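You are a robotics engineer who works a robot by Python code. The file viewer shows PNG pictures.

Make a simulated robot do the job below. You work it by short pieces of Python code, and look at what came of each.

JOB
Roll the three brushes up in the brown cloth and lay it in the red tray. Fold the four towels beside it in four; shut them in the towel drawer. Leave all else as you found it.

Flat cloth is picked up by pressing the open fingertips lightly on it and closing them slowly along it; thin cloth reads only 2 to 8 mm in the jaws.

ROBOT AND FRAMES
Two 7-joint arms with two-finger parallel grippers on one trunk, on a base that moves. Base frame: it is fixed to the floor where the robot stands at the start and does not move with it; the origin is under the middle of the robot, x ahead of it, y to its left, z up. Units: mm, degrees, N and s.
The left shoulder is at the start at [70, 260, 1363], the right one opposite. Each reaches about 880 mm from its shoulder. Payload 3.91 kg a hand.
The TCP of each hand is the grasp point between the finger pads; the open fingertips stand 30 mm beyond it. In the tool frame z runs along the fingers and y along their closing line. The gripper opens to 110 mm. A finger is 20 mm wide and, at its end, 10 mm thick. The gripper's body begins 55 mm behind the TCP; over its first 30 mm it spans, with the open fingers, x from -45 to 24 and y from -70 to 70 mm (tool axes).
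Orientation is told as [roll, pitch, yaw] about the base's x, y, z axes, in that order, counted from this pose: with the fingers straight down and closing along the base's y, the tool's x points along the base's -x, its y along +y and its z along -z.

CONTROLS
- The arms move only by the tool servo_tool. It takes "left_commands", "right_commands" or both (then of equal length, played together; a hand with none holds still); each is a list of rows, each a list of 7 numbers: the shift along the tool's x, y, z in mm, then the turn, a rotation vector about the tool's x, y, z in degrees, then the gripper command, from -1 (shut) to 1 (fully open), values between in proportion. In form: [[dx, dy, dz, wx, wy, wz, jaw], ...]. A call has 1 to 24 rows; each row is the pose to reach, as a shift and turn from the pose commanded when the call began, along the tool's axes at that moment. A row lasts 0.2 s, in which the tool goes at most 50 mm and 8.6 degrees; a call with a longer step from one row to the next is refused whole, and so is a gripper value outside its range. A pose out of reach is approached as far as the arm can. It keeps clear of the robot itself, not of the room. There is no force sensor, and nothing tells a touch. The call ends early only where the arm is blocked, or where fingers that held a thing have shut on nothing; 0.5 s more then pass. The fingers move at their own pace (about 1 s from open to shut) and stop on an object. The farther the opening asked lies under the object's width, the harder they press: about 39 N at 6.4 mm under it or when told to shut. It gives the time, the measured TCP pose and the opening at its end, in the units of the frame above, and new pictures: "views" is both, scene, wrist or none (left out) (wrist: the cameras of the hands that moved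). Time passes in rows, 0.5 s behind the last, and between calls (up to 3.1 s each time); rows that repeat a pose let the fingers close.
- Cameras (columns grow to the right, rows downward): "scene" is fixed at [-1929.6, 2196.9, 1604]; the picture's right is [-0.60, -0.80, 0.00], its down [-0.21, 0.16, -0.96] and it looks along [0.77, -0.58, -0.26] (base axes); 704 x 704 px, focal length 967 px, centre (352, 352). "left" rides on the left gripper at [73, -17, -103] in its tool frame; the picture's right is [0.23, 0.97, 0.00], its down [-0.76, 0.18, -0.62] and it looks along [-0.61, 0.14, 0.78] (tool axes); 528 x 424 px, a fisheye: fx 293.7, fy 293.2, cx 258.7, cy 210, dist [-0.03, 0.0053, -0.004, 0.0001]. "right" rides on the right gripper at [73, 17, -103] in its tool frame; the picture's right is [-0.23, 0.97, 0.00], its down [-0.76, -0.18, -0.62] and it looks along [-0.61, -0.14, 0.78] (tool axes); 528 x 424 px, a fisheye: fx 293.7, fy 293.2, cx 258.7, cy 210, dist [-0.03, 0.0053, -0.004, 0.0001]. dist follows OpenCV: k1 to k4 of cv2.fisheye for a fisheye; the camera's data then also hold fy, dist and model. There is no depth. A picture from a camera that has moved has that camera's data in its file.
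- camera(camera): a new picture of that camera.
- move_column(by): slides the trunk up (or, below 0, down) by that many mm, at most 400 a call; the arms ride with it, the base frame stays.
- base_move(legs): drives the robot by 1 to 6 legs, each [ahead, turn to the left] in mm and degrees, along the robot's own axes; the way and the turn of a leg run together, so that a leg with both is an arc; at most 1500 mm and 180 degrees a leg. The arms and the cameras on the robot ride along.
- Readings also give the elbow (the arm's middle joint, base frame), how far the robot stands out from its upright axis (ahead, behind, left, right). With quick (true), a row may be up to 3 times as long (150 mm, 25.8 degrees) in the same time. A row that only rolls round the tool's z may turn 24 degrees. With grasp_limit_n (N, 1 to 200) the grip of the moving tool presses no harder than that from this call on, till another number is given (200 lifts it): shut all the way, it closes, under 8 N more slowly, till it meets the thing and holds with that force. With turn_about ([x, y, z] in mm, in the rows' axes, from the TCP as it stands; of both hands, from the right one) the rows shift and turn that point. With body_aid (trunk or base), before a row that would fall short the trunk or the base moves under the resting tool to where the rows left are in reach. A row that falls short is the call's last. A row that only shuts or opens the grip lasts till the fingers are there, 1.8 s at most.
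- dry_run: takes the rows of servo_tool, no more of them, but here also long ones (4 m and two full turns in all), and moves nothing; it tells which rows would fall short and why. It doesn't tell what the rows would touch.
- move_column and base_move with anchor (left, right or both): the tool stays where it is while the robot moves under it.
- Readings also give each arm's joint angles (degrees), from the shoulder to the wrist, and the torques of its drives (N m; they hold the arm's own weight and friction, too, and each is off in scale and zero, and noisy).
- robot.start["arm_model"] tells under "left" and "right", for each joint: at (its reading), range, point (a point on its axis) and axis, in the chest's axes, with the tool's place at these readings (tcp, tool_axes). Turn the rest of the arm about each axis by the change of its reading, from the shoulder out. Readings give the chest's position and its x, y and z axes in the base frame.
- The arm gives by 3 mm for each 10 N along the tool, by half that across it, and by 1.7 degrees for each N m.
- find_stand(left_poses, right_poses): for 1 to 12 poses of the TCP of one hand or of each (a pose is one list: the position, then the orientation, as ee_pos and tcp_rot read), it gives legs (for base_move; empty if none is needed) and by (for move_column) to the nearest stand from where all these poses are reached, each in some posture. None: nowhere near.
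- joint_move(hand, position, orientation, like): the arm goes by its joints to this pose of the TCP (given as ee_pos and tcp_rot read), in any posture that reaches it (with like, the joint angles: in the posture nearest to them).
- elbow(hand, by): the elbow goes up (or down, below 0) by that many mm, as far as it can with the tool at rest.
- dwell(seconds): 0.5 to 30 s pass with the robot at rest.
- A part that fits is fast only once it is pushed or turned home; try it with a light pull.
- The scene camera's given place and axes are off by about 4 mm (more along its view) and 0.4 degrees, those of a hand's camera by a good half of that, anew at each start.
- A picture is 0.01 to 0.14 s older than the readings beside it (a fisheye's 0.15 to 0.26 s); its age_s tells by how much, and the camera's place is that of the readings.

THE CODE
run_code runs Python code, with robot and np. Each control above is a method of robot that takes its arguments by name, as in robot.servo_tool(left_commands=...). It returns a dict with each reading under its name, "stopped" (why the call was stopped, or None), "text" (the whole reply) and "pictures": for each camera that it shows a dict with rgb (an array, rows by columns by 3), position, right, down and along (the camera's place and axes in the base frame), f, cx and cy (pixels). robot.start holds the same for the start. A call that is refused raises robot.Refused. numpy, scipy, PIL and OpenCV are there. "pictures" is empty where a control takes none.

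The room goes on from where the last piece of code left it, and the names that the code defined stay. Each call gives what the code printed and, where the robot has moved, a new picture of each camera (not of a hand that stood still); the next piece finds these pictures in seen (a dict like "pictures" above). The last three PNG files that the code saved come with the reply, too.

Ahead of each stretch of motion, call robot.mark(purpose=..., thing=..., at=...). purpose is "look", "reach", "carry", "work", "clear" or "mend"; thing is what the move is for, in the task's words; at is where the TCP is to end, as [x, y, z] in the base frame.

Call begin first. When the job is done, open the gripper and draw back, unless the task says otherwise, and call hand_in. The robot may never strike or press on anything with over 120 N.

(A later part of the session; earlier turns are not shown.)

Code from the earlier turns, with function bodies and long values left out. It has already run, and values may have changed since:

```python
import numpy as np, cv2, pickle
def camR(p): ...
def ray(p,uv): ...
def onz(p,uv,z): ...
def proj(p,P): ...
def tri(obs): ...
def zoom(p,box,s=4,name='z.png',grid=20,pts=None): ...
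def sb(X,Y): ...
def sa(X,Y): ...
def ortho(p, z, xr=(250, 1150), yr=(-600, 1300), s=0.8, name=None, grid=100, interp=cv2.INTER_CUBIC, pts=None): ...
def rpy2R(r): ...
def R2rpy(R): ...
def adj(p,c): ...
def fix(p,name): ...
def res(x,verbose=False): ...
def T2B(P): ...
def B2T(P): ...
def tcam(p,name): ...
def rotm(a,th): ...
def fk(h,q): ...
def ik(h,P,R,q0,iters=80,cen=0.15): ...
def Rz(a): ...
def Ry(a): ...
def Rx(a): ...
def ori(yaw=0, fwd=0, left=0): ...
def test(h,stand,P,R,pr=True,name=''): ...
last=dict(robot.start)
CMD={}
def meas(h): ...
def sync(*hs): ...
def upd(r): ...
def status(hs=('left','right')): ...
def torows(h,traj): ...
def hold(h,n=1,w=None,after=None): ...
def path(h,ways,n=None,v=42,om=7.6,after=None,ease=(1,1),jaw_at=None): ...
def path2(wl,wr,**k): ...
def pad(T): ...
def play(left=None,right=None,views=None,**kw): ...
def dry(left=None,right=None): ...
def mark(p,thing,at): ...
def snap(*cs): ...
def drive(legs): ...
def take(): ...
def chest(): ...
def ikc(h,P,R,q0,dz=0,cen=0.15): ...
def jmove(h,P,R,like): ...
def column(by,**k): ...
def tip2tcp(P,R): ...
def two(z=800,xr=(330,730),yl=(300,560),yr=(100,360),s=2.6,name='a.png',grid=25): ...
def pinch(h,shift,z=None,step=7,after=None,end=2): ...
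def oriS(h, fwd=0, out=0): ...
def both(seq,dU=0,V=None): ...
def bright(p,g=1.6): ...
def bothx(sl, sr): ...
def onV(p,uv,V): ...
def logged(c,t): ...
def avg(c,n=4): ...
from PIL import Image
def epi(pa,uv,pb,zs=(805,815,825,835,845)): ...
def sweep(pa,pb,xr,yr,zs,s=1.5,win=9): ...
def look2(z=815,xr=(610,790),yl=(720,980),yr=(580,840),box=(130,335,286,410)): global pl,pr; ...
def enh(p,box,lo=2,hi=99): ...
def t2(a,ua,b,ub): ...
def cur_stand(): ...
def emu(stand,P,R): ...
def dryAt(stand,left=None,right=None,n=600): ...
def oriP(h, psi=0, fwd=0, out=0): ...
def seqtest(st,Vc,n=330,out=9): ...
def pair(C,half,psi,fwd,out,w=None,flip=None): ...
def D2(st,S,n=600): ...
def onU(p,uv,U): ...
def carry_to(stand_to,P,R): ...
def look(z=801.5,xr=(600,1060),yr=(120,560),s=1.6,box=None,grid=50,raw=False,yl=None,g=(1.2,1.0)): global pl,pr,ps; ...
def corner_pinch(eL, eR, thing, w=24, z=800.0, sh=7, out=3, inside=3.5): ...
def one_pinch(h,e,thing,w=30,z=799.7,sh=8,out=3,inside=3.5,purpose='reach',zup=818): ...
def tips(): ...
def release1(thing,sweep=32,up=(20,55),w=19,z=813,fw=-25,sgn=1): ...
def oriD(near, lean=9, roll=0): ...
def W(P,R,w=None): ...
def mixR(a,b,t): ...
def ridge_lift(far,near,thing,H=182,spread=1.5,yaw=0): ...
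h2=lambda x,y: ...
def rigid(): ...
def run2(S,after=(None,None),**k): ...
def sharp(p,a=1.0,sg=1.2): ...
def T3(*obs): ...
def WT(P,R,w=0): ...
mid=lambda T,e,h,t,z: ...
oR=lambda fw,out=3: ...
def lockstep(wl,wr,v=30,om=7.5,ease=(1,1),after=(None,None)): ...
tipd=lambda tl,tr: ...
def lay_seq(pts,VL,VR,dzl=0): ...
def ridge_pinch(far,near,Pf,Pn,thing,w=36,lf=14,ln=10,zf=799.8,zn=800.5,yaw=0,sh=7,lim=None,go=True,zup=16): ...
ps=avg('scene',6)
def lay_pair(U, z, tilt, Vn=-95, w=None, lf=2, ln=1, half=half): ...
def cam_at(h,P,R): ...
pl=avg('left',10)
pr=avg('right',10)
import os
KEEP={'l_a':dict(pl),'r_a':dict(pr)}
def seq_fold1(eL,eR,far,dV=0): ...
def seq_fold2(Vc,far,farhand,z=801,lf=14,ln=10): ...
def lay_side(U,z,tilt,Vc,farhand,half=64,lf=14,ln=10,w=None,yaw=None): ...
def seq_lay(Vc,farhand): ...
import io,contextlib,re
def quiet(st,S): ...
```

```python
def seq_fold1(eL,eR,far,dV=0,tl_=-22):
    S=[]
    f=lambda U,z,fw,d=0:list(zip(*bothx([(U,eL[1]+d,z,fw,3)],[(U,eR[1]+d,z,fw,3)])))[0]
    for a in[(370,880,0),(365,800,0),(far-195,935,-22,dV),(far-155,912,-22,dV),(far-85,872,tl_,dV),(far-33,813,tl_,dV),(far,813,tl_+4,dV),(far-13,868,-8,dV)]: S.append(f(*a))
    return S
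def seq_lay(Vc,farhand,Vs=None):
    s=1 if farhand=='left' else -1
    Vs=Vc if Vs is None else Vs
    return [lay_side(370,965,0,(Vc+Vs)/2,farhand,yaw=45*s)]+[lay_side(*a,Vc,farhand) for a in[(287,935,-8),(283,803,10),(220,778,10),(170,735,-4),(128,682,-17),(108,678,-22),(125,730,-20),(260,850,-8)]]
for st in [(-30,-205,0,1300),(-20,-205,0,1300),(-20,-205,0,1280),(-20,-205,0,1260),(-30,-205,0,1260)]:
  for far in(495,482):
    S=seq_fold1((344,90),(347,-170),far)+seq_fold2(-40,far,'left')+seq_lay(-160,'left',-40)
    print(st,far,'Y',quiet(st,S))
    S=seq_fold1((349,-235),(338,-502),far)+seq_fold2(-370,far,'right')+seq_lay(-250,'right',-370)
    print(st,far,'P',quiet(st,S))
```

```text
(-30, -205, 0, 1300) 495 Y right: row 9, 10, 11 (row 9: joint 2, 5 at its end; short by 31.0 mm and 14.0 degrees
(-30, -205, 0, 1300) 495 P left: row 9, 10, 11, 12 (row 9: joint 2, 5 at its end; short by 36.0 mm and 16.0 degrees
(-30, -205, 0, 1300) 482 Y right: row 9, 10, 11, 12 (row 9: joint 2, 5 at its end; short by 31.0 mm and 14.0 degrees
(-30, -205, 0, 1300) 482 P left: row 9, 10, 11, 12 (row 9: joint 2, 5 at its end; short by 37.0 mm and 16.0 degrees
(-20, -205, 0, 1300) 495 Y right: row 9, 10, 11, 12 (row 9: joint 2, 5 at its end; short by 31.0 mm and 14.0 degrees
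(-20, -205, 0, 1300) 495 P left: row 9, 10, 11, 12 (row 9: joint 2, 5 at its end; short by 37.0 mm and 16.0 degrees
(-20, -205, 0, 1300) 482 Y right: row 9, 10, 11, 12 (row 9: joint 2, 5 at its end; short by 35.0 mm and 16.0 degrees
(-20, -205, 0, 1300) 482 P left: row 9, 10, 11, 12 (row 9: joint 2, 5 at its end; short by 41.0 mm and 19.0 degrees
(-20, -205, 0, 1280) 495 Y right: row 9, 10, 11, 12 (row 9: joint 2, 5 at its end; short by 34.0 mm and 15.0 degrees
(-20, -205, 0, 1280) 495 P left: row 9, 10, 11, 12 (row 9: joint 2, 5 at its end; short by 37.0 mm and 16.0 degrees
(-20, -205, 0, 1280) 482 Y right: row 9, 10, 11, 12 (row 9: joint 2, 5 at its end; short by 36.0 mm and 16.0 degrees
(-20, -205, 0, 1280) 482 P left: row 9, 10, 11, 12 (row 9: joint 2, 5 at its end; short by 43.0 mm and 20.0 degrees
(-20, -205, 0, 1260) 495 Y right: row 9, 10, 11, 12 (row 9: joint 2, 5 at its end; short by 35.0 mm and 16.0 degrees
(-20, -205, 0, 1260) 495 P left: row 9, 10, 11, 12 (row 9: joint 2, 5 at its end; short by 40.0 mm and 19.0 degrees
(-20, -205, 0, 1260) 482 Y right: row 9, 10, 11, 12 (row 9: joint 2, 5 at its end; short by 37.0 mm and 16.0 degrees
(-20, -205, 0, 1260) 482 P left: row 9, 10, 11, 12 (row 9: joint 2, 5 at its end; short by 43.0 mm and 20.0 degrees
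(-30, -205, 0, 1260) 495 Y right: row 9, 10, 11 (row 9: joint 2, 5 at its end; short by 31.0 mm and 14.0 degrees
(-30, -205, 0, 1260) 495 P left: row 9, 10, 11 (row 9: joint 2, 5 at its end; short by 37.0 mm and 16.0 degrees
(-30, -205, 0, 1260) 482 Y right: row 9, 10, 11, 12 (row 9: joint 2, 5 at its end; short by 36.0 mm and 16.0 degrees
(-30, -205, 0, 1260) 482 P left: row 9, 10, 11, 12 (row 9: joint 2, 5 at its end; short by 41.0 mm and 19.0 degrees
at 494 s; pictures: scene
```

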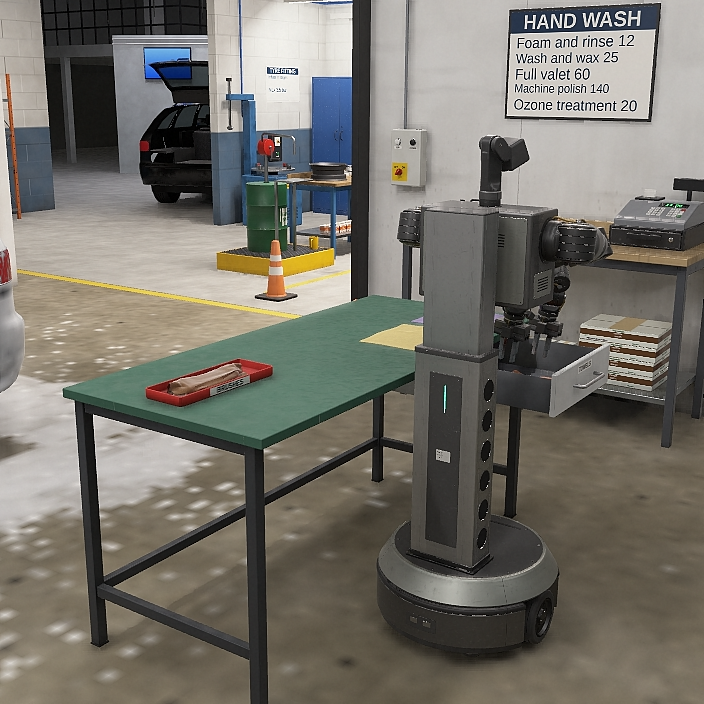

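```python
for U0,hd,zc in [(-40,7,1300),(-40,10,1300),(-40,13,1300),(-45,16,1300),(-40,10,1325),(-40,13,1325)]:
  for far in(484,):
    S=seq_fold1((344,90),(347,-170),far)+seq_fold2(-40,far,'left')+seq_lay(-160,'left',-40)
    print((U0,hd,zc),far,'Y',quiet((U0,-205,hd,zc),S))
    S=seq_fold1((349,-235),(338,-502),far)+seq_fold2(-370,far,'right')+seq_lay(-250,'right',-370)
    print((U0,hd,zc),far,'P',quiet((U0,-205,-hd,zc),S))
```

```text
(-40, 7, 1300) 484 Y OK
(-40, 7, 1300) 484 P OK
(-40, 10, 1300) 484 Y OK
(-40, 10, 1300) 484 P OK
(-40, 13, 1300) 484 Y OK
(-40, 13, 1300) 484 P OK
(-45, 16, 1300) 484 Y left: row 6, 7, 10 (row 6: joint 3 at its end; short by 8.0 mm and 0.0 degrees
(-45, 16, 1300) 484 P right: row 6, 7, 10 (row 6: joint 3 at its end; short by 6.0 mm and 0.0 degrees
(-40, 10, 1325) 484 Y OK
(-40, 10, 1325) 484 P OK
(-40, 13, 1325) 484 Y left: row 7 (row 7: joint 3 at its end; short by 19.0 mm and 2.0 degrees
(-40, 13, 1325) 484 P right: row 7 (row 7: joint 3 at its end; short by 16.0 mm and 2.0 degrees
at 494 s; pictures: scene
```

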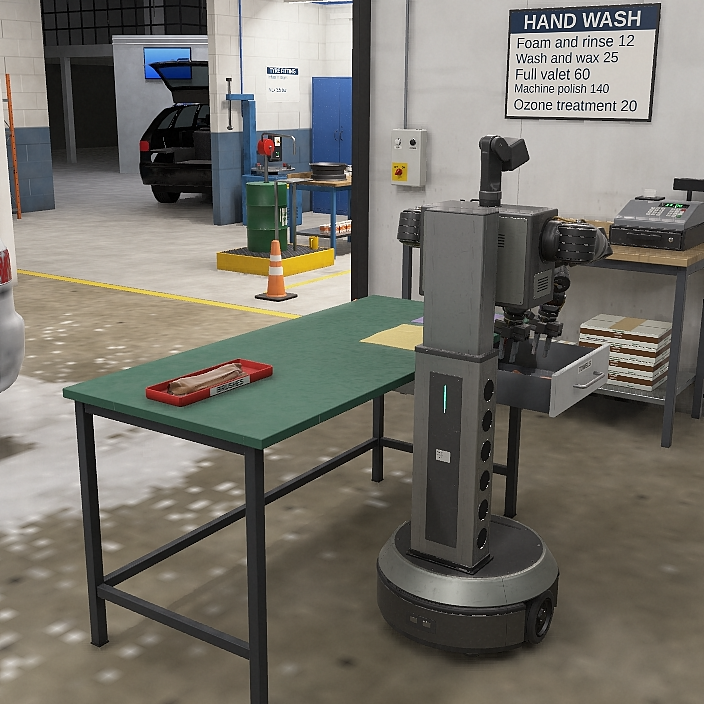

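```python
print('bench leg',onz(ps,(667,446),0),'table leg',onz(ps,(511,516),0),onz(ps,(377,482),0))
mark('clear','orange towel',(200,-235,865))
column(1300-last['chest position'][2]); status()
pl=avg('left',10); pr=avg('right',10); KEEP['l_b']=dict(pl); KEEP['r_b']=dict(pr)
D=(-40,-205,9)
tg={h:carry_to(D,*W((365,v,905),oriS(h,0,3))[:2]) for h,v in(('left',88),('right',-168))}
print({h:t[0] for h,t in tg.items()},tips())
a=zoom(bright(pl,2.0),(160,100,400,280),s=5,name=None); b=zoom(bright(pr,1.8),(160,0,400,150),s=5,name=None)
Image.fromarray(np.vstack([a,b])).save('/tmp/z.png')
```

```text
bench leg [   87.8 -1667.1     0. ] table leg [ 352.4 -531.3    0. ] [ 968.4 -515.8   -0. ]
t=496.4 stopped=None base U,V,hd=152,229,-90.8 chest z=1297.6
  left [ 200.3 -369.3  841.1] d [0. 0. 0.] rpy [-8.1 -2.2 90.3] w 29.6 q [  77  -17 -134   30  -66   24  -33] elb [ 274 -184 1199] tq [23.02, -0.69, 1.48, -3.46, -0.5, 0.1, -0.09]
  right [200.8 -99.4 884.6] d [0. 0. 0.] rpy [-8.2  1.  89.7] w 28.9 q [  83  -10 -117  109  -60  -19   24] elb [ -22 -204 1242] tq [17.85, -1.8, 7.51, 0.63, 0.25, -0.03, 0.03]
{'left': array([ 373.5, -219.9,  935. ]), 'right': array([ 118.2, -175.8,  935. ])} [array([ 204.5, -368.1,  811.4]), array([205.1, -99.9, 854.9])]
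at 496 s; pictures: scene, right, left, z.png
```

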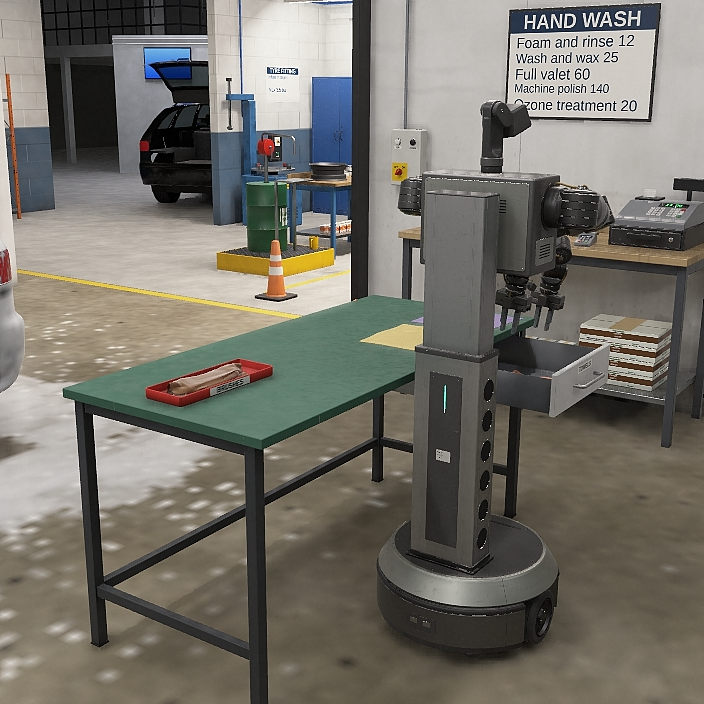

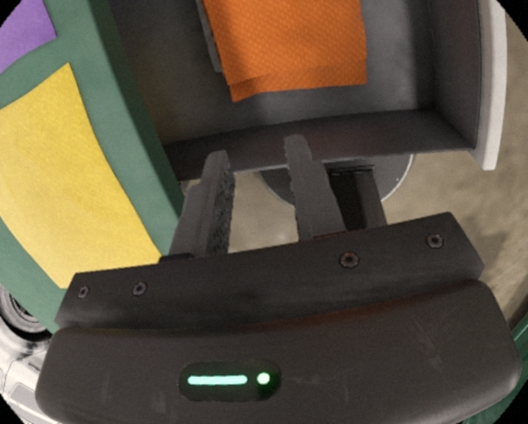

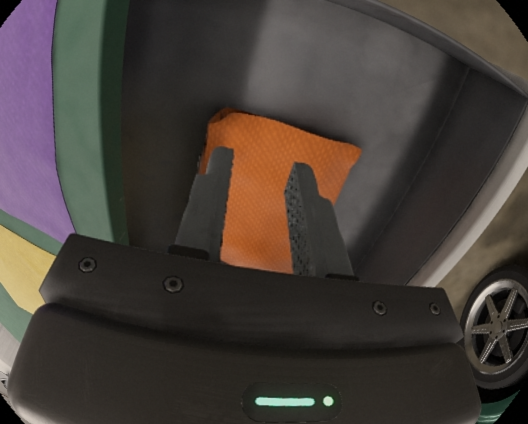

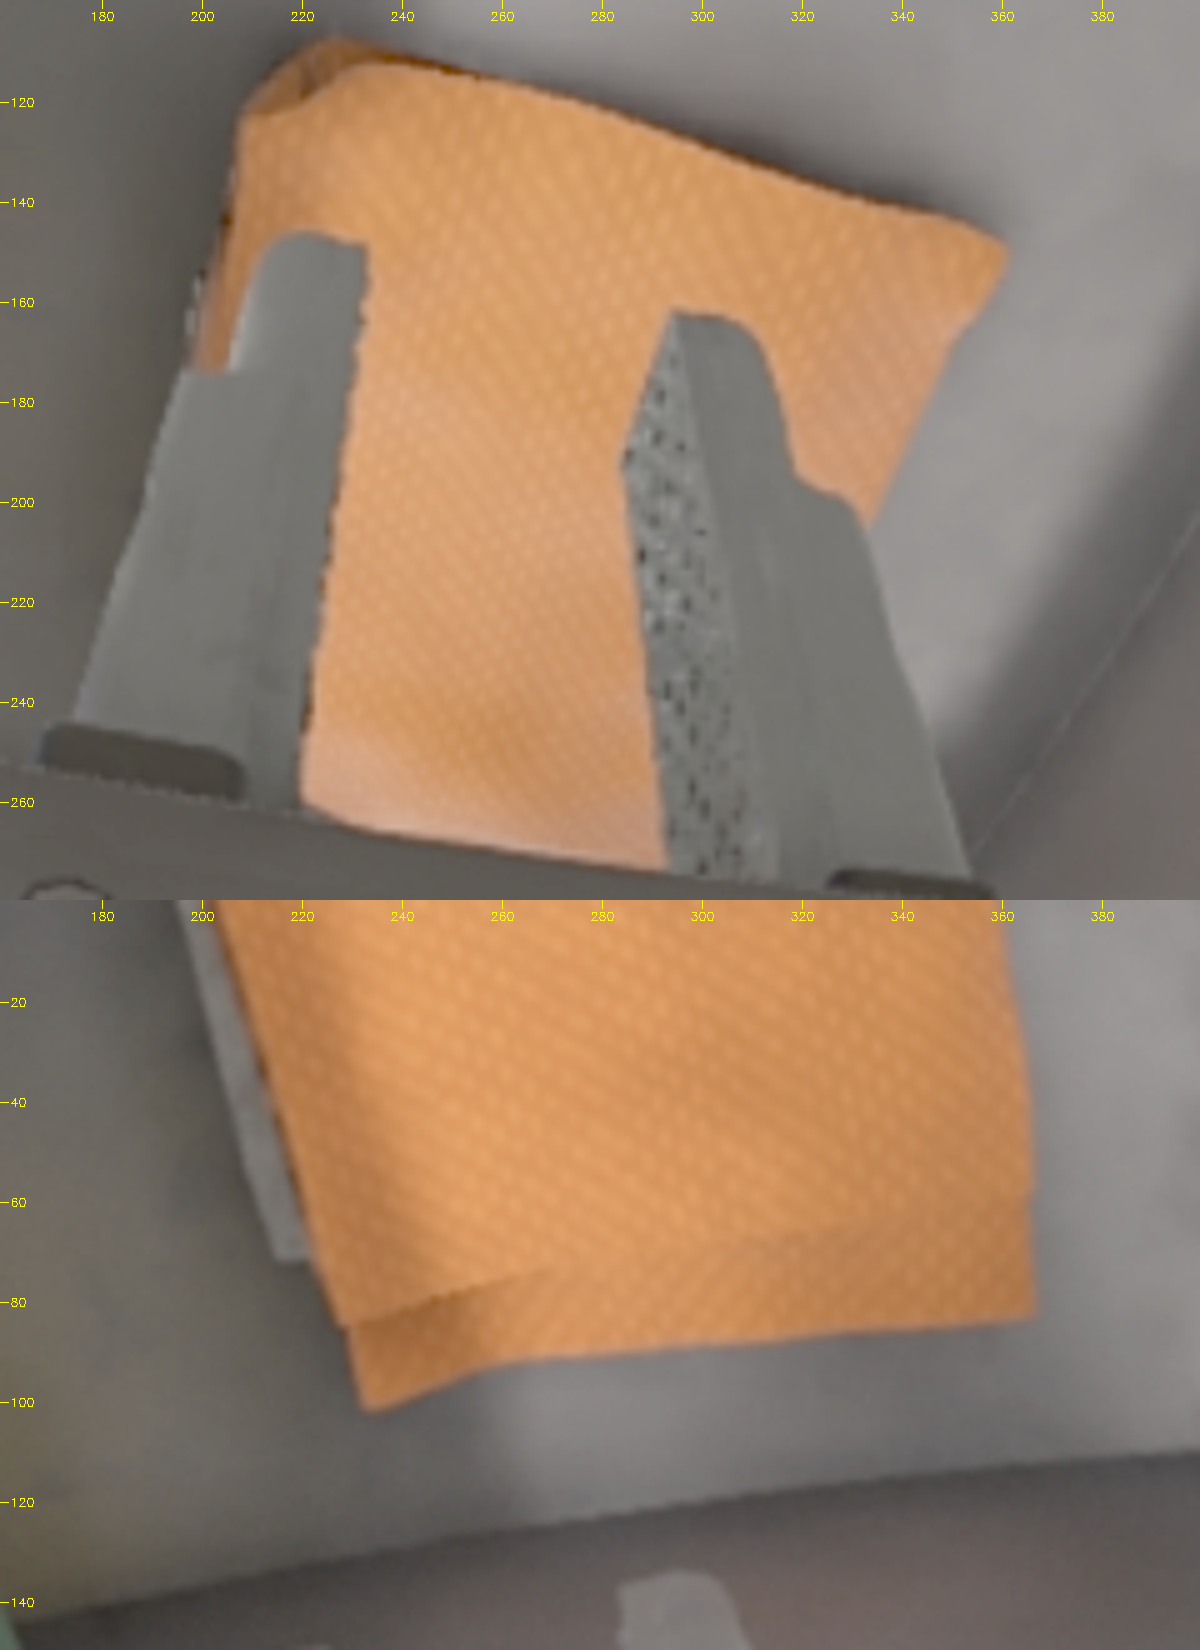

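```python
Pl,Rl=CMD['left']; Pr,Rr=CMD['right']
wl=[(np.array([250,-335,915.]),mixR(Rl,tg['left'][1],.35),30),(tg['left'][0],tg['left'][1],30)]
wr=[(tg['right'][0],tg['right'][1],30)]
tl,tr=path2(wl,wr,v=36,om=8.2); print(len(tl))
r=dry(left=tl,right=tr); assert 'every row' in r['text']
mark('reach','yellow towel',(365,-40,935)); play(left=tl,right=tr); status()
pl=avg('left',10); pr=avg('right',10); KEEP['l_c']=dict(pl); KEEP['r_c']=dict(pr)
print(pl['position'],pr['position'])
a=ortho(bright(pl,1.6),648,xr=(40,330),yr=(-400,-20),s=1.8,grid=50); b=ortho(bright(pr,1.6),648,xr=(40,330),yr=(-400,-20),s=1.8,grid=50)
Image.fromarray(np.hstack([a,b])).save('/tmp/o.png')
```

```text
14
every row is in reach
t=499.5 stopped=None base U,V,hd=152,229,-90.8 chest z=1299.1
  left [ 374.2 -218.7  934.5] d [ 0.7  1.2 -0.5] rpy [  0.4  -3.1 170. ] w 29.6 q [  87   36 -108  115  -70  -10   68] elb [ 605 -170 1274] tq [18.37, 1.09, 6.92, 0.28, 0.01, 0.24, -0.06]
  right [ 118.9 -175.9  935.4] d [ 0.7 -0.1  0.4] rpy [ 0.2 -2.7 -9.6] w 28.9 q [  88    4 -109  109  -70   -9  113] elb [-111 -218 1276] tq [20.15, -1.77, 7.92, -0.64, 0.04, -0.01, 0.01]
[ 456.  -211.1 1029.6] [  47.4 -147.3 1034.1]
at 500 s; pictures: scene, right, left, o.png
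```

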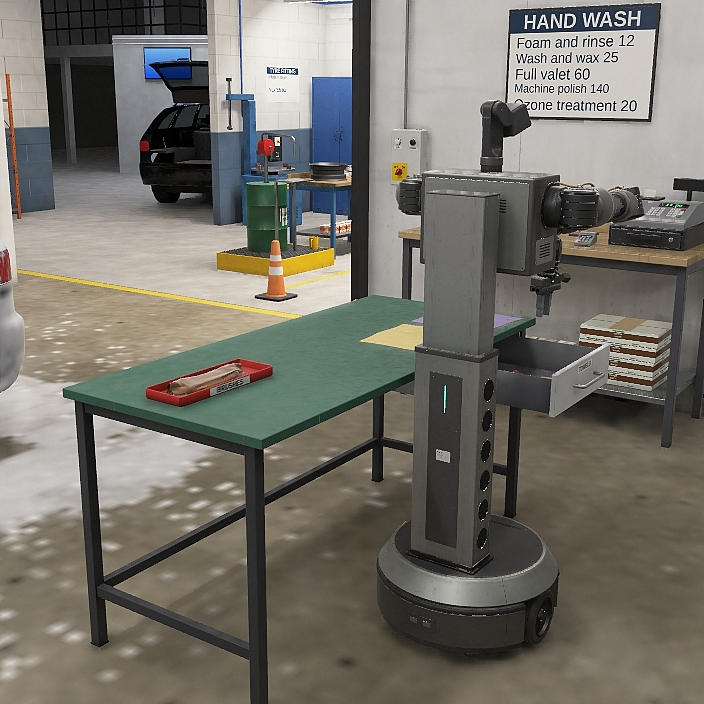

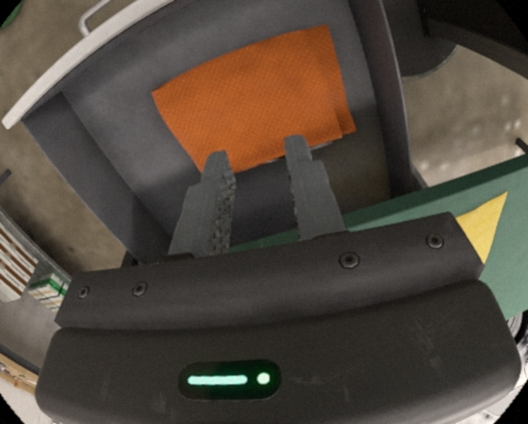

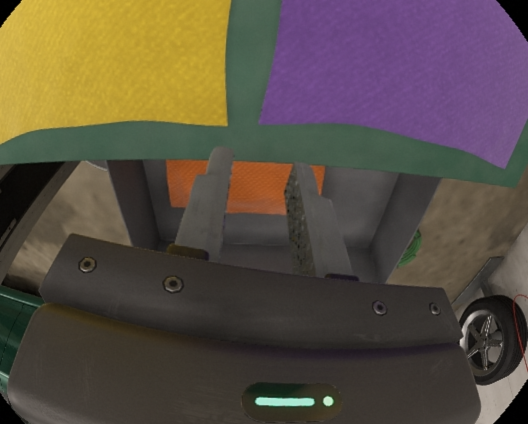

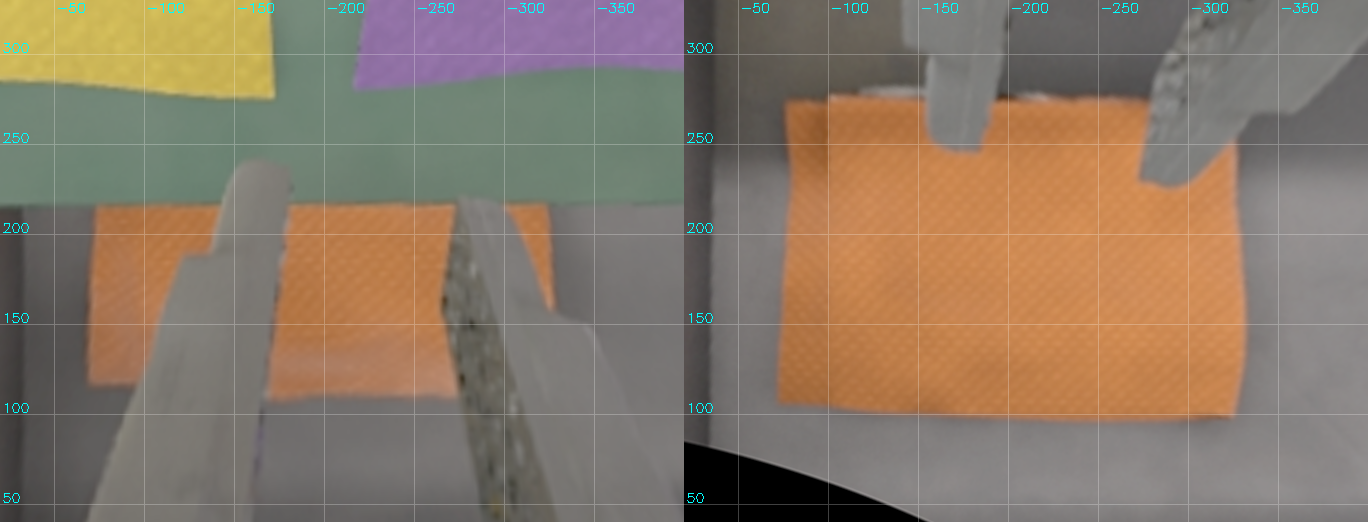

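```python
from scipy.ndimage import gaussian_filter as gf
def hp(p,z,xr,yr,s=1.5,off=(0,0)):
    im=ortho(p,z,xr=(xr[0]+off[0],xr[1]+off[0]),yr=(yr[0]+off[1],yr[1]+off[1]),s=s,grid=0).astype(np.float32)
    m=(im[...,0]>1.35*im[...,2]+8)&(im[...,0]>1.15*im[...,1])
    g=np.log(im[...,1]+im[...,0]*.5+20); g=gf(g,.9*s)-gf(g,2.6*s)
    m=gf(m.astype(np.float32),2*s)>.97
    return g*m,m
def sweep(p,q,xr,yr,zs,off=(0,0),win=6,s=1.5):
    C=[]
    for z in zs:
        a,ma=hp(p,z,xr,yr,s); b,mb=hp(q,z,xr,yr,s,off); m=(ma&mb).astype(np.float32)
        c=gf(a*b*m,win*s)/np.sqrt(gf(a*a*m,win*s)*gf(b*b*m,win*s)+1e-12); C.append(np.where(m>0,c,-1))
    return np.array(C)
xr=(90,290); yr=(-345,-60); zs=np.arange(622,690,1.5)
outs=[]
for a,b in[('r_a','r_b'),('l_a','l_b'),('r_a','r_c'),('l_a','r_c')]:
    best=None
    for ou in(-1.5,0,1.5):
        for ov in(-1.5,0,1.5):
            C=sweep(KEEP[a],KEEP[b],xr,yr,zs[::2],(ou,ov),s=1); m=C.max(0); sc=m[m>-1].mean()
            if best is None or sc>best[0]: best=(sc,(ou,ov))
    C=sweep(KEEP[a],KEEP[b],xr,yr,zs,best[1]); Z=zs[C.argmax(0)]; m=C.max(0); print(a,b,best)
    col=cv2.applyColorMap(np.clip((Z-625)/60*255,0,255).astype(np.uint8),cv2.COLORMAP_JET)[...,::-1].copy(); col[m<.45]=0
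    for u in range(100,290,50): cv2.putText(col,str(u),(2,int((xr[1]-u)*1.5)),0,.4,(255,255,255),1)
    for v in range(-300,-60,50): cv2.putText(col,str(v),(int((yr[1]-v)*1.5),12),0,.4,(255,255,255),1)
    outs.append(col)
bar=cv2.applyColorMap(np.tile(np.linspace(0,255,outs[0].shape[1]*2).astype(np.uint8),(20,1)),cv2.COLORMAP_JET)[...,::-1].copy()
for z in range(630,685,10): cv2.putText(bar,str(z),(int((z-625)/60*bar.shape[1]),14),0,.45,(0,0,0),1)
Image.fromarray(np.vstack([np.hstack(outs[:2]),np.hstack(outs[2:]),bar])).save('/tmp/z.png')
```

```text
r_a r_b (np.float32(0.802979), (1.5, -1.5))
l_a l_b (np.float32(0.5171293), (1.5, 0))
r_a r_c (np.float32(0.6686477), (0, -1.5))
l_a r_c (np.float32(0.43416977), (1.5, 1.5))
at 500 s; pictures: z.png
```

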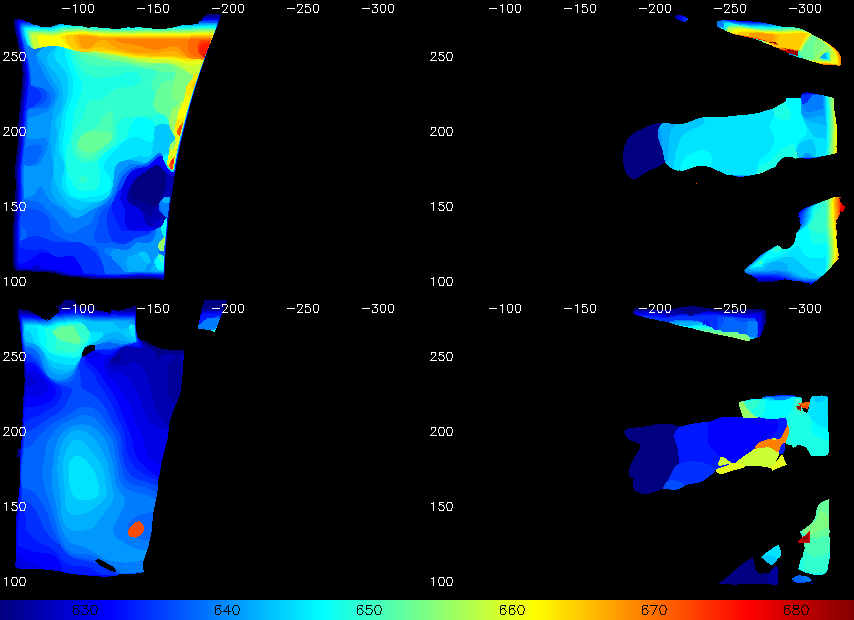

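```python
s_=2.0; xr=(90,290); yr=(-345,-60)
G={k:hp(KEEP[k],645,xr,yr,s_) for k in KEEP}
g,m=G['r_c']; F=np.abs(np.fft.fftshift(np.fft.fft2(g*np.outer(np.hanning(g.shape[0]),np.hanning(g.shape[1])),s=(1024,1024))))
from scipy.ndimage import maximum_filter
pk=np.argwhere((F==maximum_filter(F,15))&(F>F.max()*.25)); pk=sorted(pk,key=lambda q:-F[tuple(q)])
for q in pk[:10]:
    k=(q-512)/1024*s_; print(k.round(4),'period',round(1/np.hypot(*k),2),round(F[tuple(q)]/F.max(),2))
row=lambda ks:np.hstack([np.clip(128+G[k][0]/G[k][0].std()*30,0,255).astype(np.uint8) for k in ks])
Image.fromarray(np.vstack([row(['r_a','r_b']),row(['r_c','l_c']),row(['l_a','l_b'])])).save('/tmp/z.png')
```

```text
[-0.1 -0.1] period 6.52 1.0
[0.1 0.1] period 6.52 1.0
[ 0.1 -0.1] period 6.46 0.33
[-0.1  0.1] period 6.46 0.33
at 500 s; pictures: z.png
```

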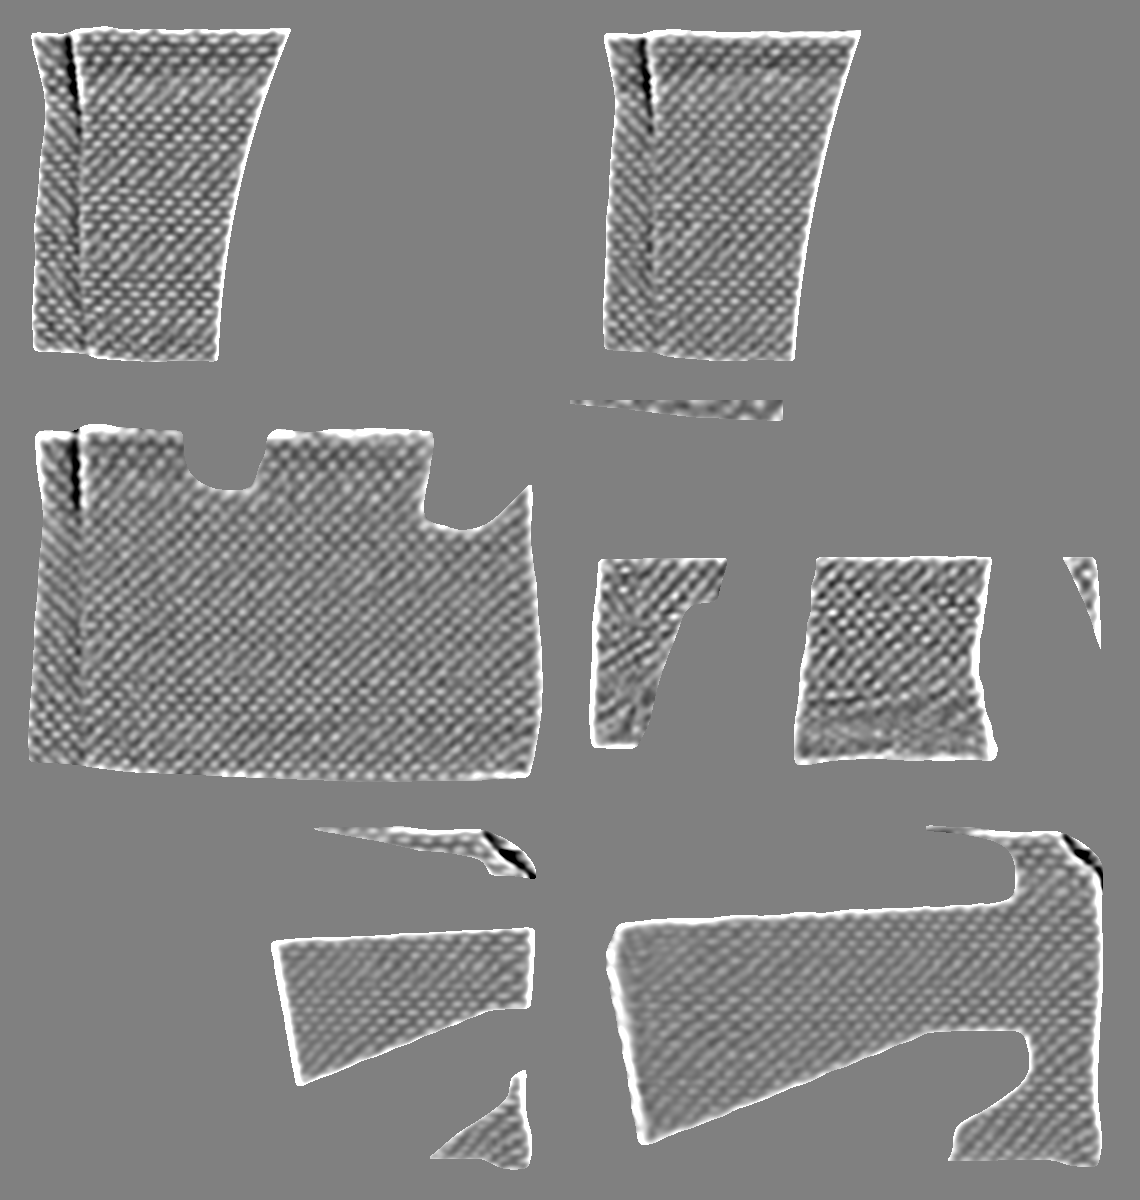

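```python
q=pk[0]; k=(q-512)/1024*s_; k=k*np.sign(k[0]); print(k)
def prof(key,V0,V1,z0=645):
    p=KEEP[key]; im=ortho(p,z0,xr=xr,yr=(V0,V1),s=4,grid=0).astype(np.float32); g=np.log(im[...,1]+im[...,0]*.5+20)
    g=g-gf(g,(1,14)); x=(np.arange(g.shape[1])+.5)/4; w=np.hanning(len(x))
    c=(g*w*np.exp(-2j*np.pi*k[1]*x)).sum(1); y=(np.arange(len(c))+.5)/4
    d=c*np.exp(-2j*np.pi*k[0]*y); d=gf(d.real,11)+1j*gf(d.imag,11)
    return xr[1]-y,d
for V0,V1 in[(-215,-180),(-258,-215)]:
    U,a=prof('l_c',V0,V1); _,b=prof('r_c',V0,V1)
    sel=(U<212)&(U>100)
    pa=np.unwrap(np.angle(a[sel]))/(2*np.pi*k[0]); pb=np.unwrap(np.angle(b[sel]))/(2*np.pi*k[0]); Us=U[sel]
    h=(pa-pb)/((Us-456)/385-(Us-47)/389); h-=h[0]
    print(V0,V1); print(np.c_[Us,h,np.abs(a[sel]),np.abs(b[sel])][::24].round(1).T)
```

```text
[0.1 0.1]
-215 -180
[[211.9 205.9 199.9 193.9 187.9 181.9 175.9 169.9 163.9 157.9 151.9 145.9 139.9 133.9 127.9 121.9 115.9 109.9 103.9]
 [  0.   -0.2   0.5   0.4   0.7   1.2   1.9   2.4   3.2   3.9   4.8   5.6   6.2   6.3   4.8  -1.   -1.    0.3   1.9]
 [  0.4   0.6   0.7   0.6   0.7   0.7   0.6   0.5   0.6   0.6   0.5   0.5   0.4   0.3   0.1   0.    0.2   0.2   0.1]
 [  0.5   0.4   0.6   0.6   0.5   0.6   0.5   0.5   0.5   0.6   0.6   0.5   0.6   0.6   0.6   0.7   0.6   0.7   0.6]]
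-258 -215
[[211.9 205.9 199.9 193.9 187.9 181.9 175.9 169.9 163.9 157.9 151.9 145.9 139.9 133.9 127.9 121.9 115.9 109.9 103.9]
 [  0.    0.2   0.5   1.1   1.8   2.3   3.4   4.7   5.5   5.8   5.9   5.7   5.4   3.9   2.6  -0.3  -1.4  -2.8  -2. ]
 [  0.3   0.7   0.7   0.6   0.6   0.6   0.7   0.7   0.6   0.6   0.6   0.4   0.3   0.2   0.1   0.1   0.2   0.2   0.1]
 [  0.6   0.6   0.7   0.6   0.6   0.7   0.6   0.6   0.8   0.8   0.8   0.8   0.7   0.7   0.5   0.7   0.7   0.8   0.7]]
at 500 s; pictures: none, as the robot has not moved
```

```python
mark('reach','purple towel',(365,-370,935))
R=340
drive([[0,90.8],[-R*np.pi/2,90],[-220,0]]); status()
```

```text
t=509.6 stopped=None base U,V,hd=-172,-339,91.4 chest z=1299.1
  left [-411.9  100.8  934. ] d [0. 0. 0.] rpy [ 0.2 -3.  -7.3] w 29.6 q [  87   36 -108  115  -70   -9   68] elb [-640   42 1273] tq [18.54, 0.83, 6.93, -0.03, -0.09, 0.23, -0.08]
  right [-155.5   68.   934.6] d [0. 0. 0.] rpy [  0.2  -2.7 172.7] w 28.9 q [  88    4 -109  109  -70   -9  113] elb [  73  118 1276] tq [19.99, -1.75, 7.82, -0.45, 0.16, 0.09, 0.05]
at 510 s; pictures: scene, right, left
```

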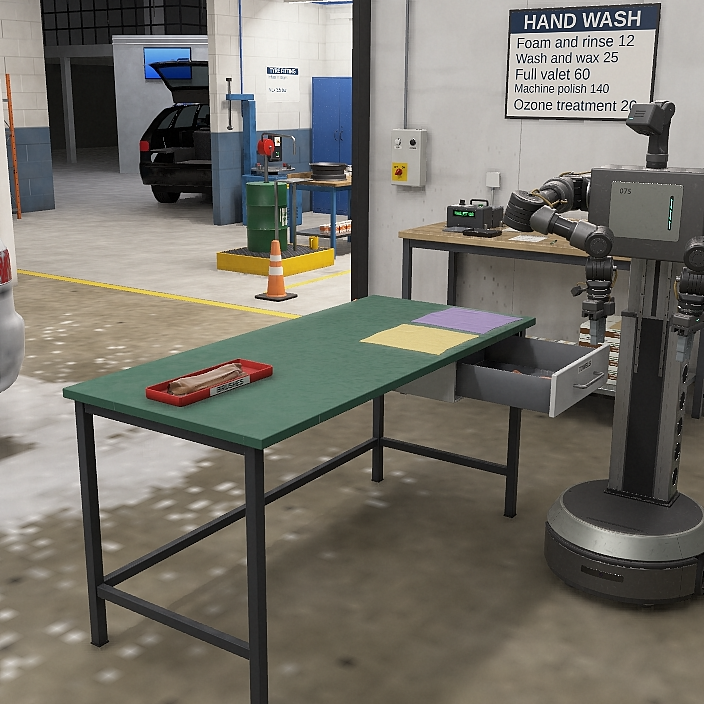

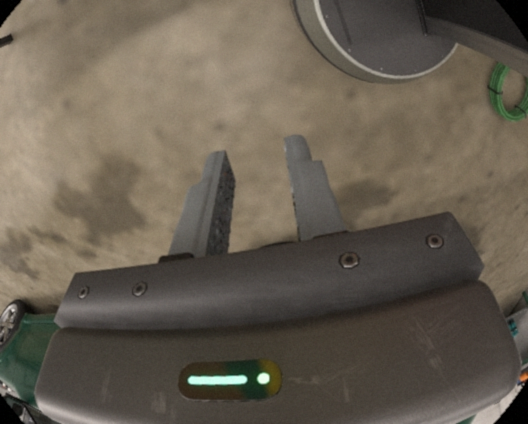

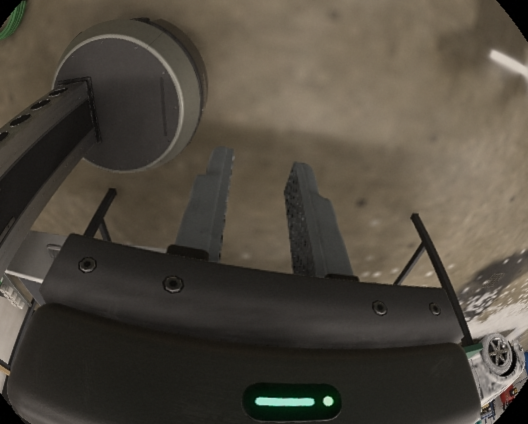

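```python
pl=avg('left',2); pr=avg('right',2); print('hose',onz(pr,(490,95),20),onz(pr,(515,118),20),onz(pl,(20,20),20))
mark('reach','purple towel',(380,-150,935))
drive([[15,0],[113*np.radians(100.4),-100.4]]); status()
look(z=801.5,xr=(280,720),yr=(-560,160),s=0.95,raw=False)
KEEP['l_d']=dict(avg('left',10)); KEEP['r_d']=dict(avg('right',10))
```

```text
hose [-654.  -866.1   20. ] [ -811.6 -1070.7    20. ] [-532.2 -898.4   20. ]
t=515.0 stopped=None base U,V,hd=-44,-208,-8.9 chest z=1299.1
  left [432.9 -55.5 934.8] d [0. 0. 0.] rpy [   0.2   -3.  -108. ] w 29.6 q [  87   36 -108  115  -70   -9   68] elb [ 418  179 1273] tq [19.18, 0.4, 7.12, 0.32, -0.07, 0.23, -0.06]
  right [ 353.5 -301.2  935.2] d [0. 0. 0.] rpy [ 0.1 -2.7 72. ] w 28.9 q [  88    4 -109  109  -70   -9  112] elb [ 360 -534 1276] tq [19.9, -1.33, 7.68, -0.09, 0.14, -0.02, 0.02]
at 515 s; pictures: scene, right, left, o.png
```

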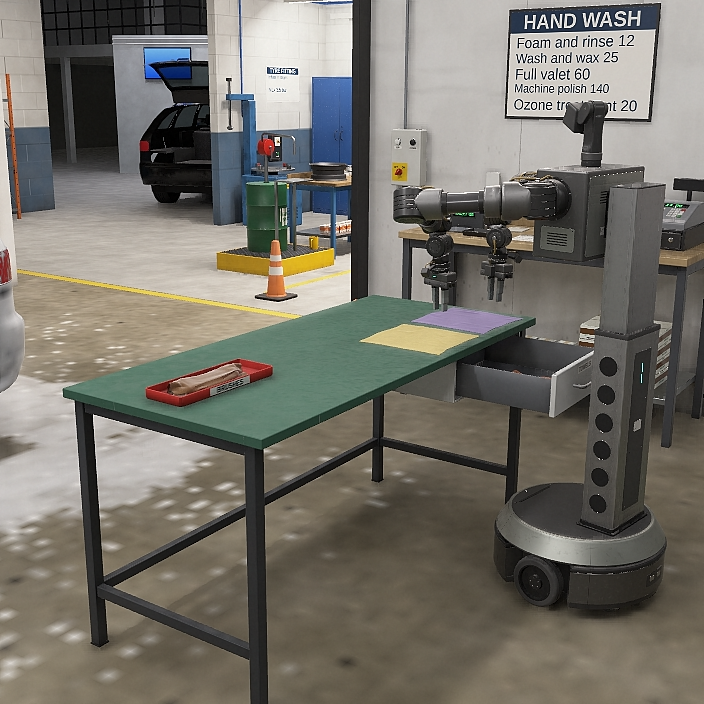

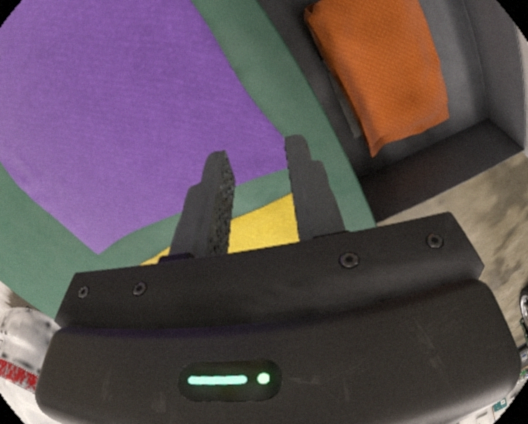

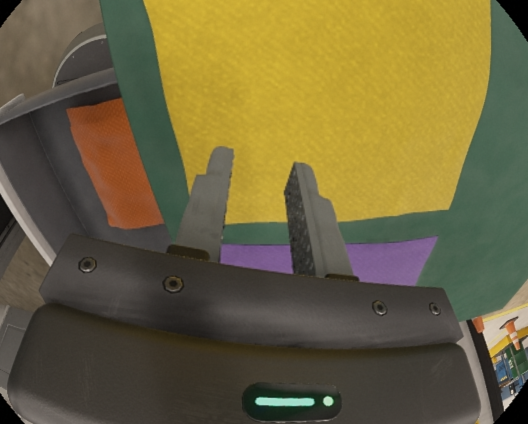

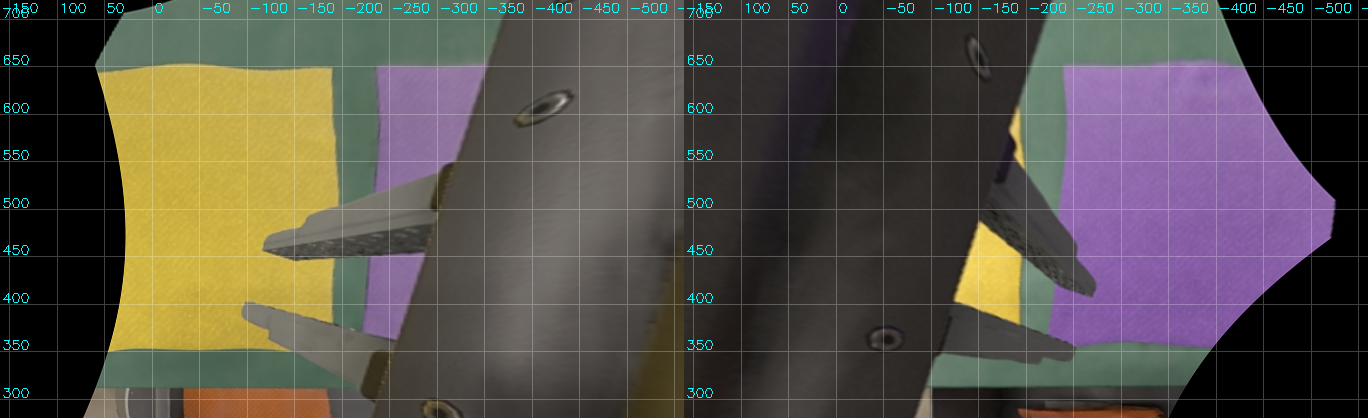

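```python
a=zoom(bright(KEEP['r_d'],1.7),(290,0,470,170),s=6,name='/tmp/z.png')
wl,wr=bothx([(367,-236,850,0,3,30)],[(358,-503,850,0,3,30)])
tl,tr=path2(wl,wr,v=38); print(len(tl))
r=dry(left=tl,right=tr); assert 'every row' in r['text']
mark('reach','purple towel',(362,-370,880)); play(left=tl,right=tr); status()
look(z=801.5,xr=(290,690),yr=(-600,-340),yl=(-400,-140),s=2.2,raw=False)
KEEP['l_e']=dict(avg('left',12)); KEEP['r_e']=dict(avg('right',12))
Image.fromarray(bright(KEEP['r_e'],1.5)['rgb']).resize((1056,848),Image.LANCZOS).save('/tmp/right_now.png')
```

```text
8
every row is in reach
t=517.0 stopped=None base U,V,hd=-44,-208,-8.9 chest z=1299.8
  left [ 367.  -234.3  879.9] d [-0.   0.1 -0.1] rpy [  0.2  -3.  -90.1] w 29.6 q [  80    6 -110  104  -69  -16  105] elb [ 437  -11 1223] tq [18.91, 0.42, 7.11, 1.46, 0.03, 0.15, -0.12]
  right [ 357.8 -504.5  880.2] d [-0.2  0.   0.2] rpy [ 0.2 -3.1 89.8] w 28.9 q [  86   33 -118  110  -59  -12   65] elb [ 283 -710 1259] tq [19.41, -0.84, 7.13, 0.11, 0.12, -0.01, 0.02]
at 517 s; pictures: scene, right, left, z.png, o.png, right_now.png
```

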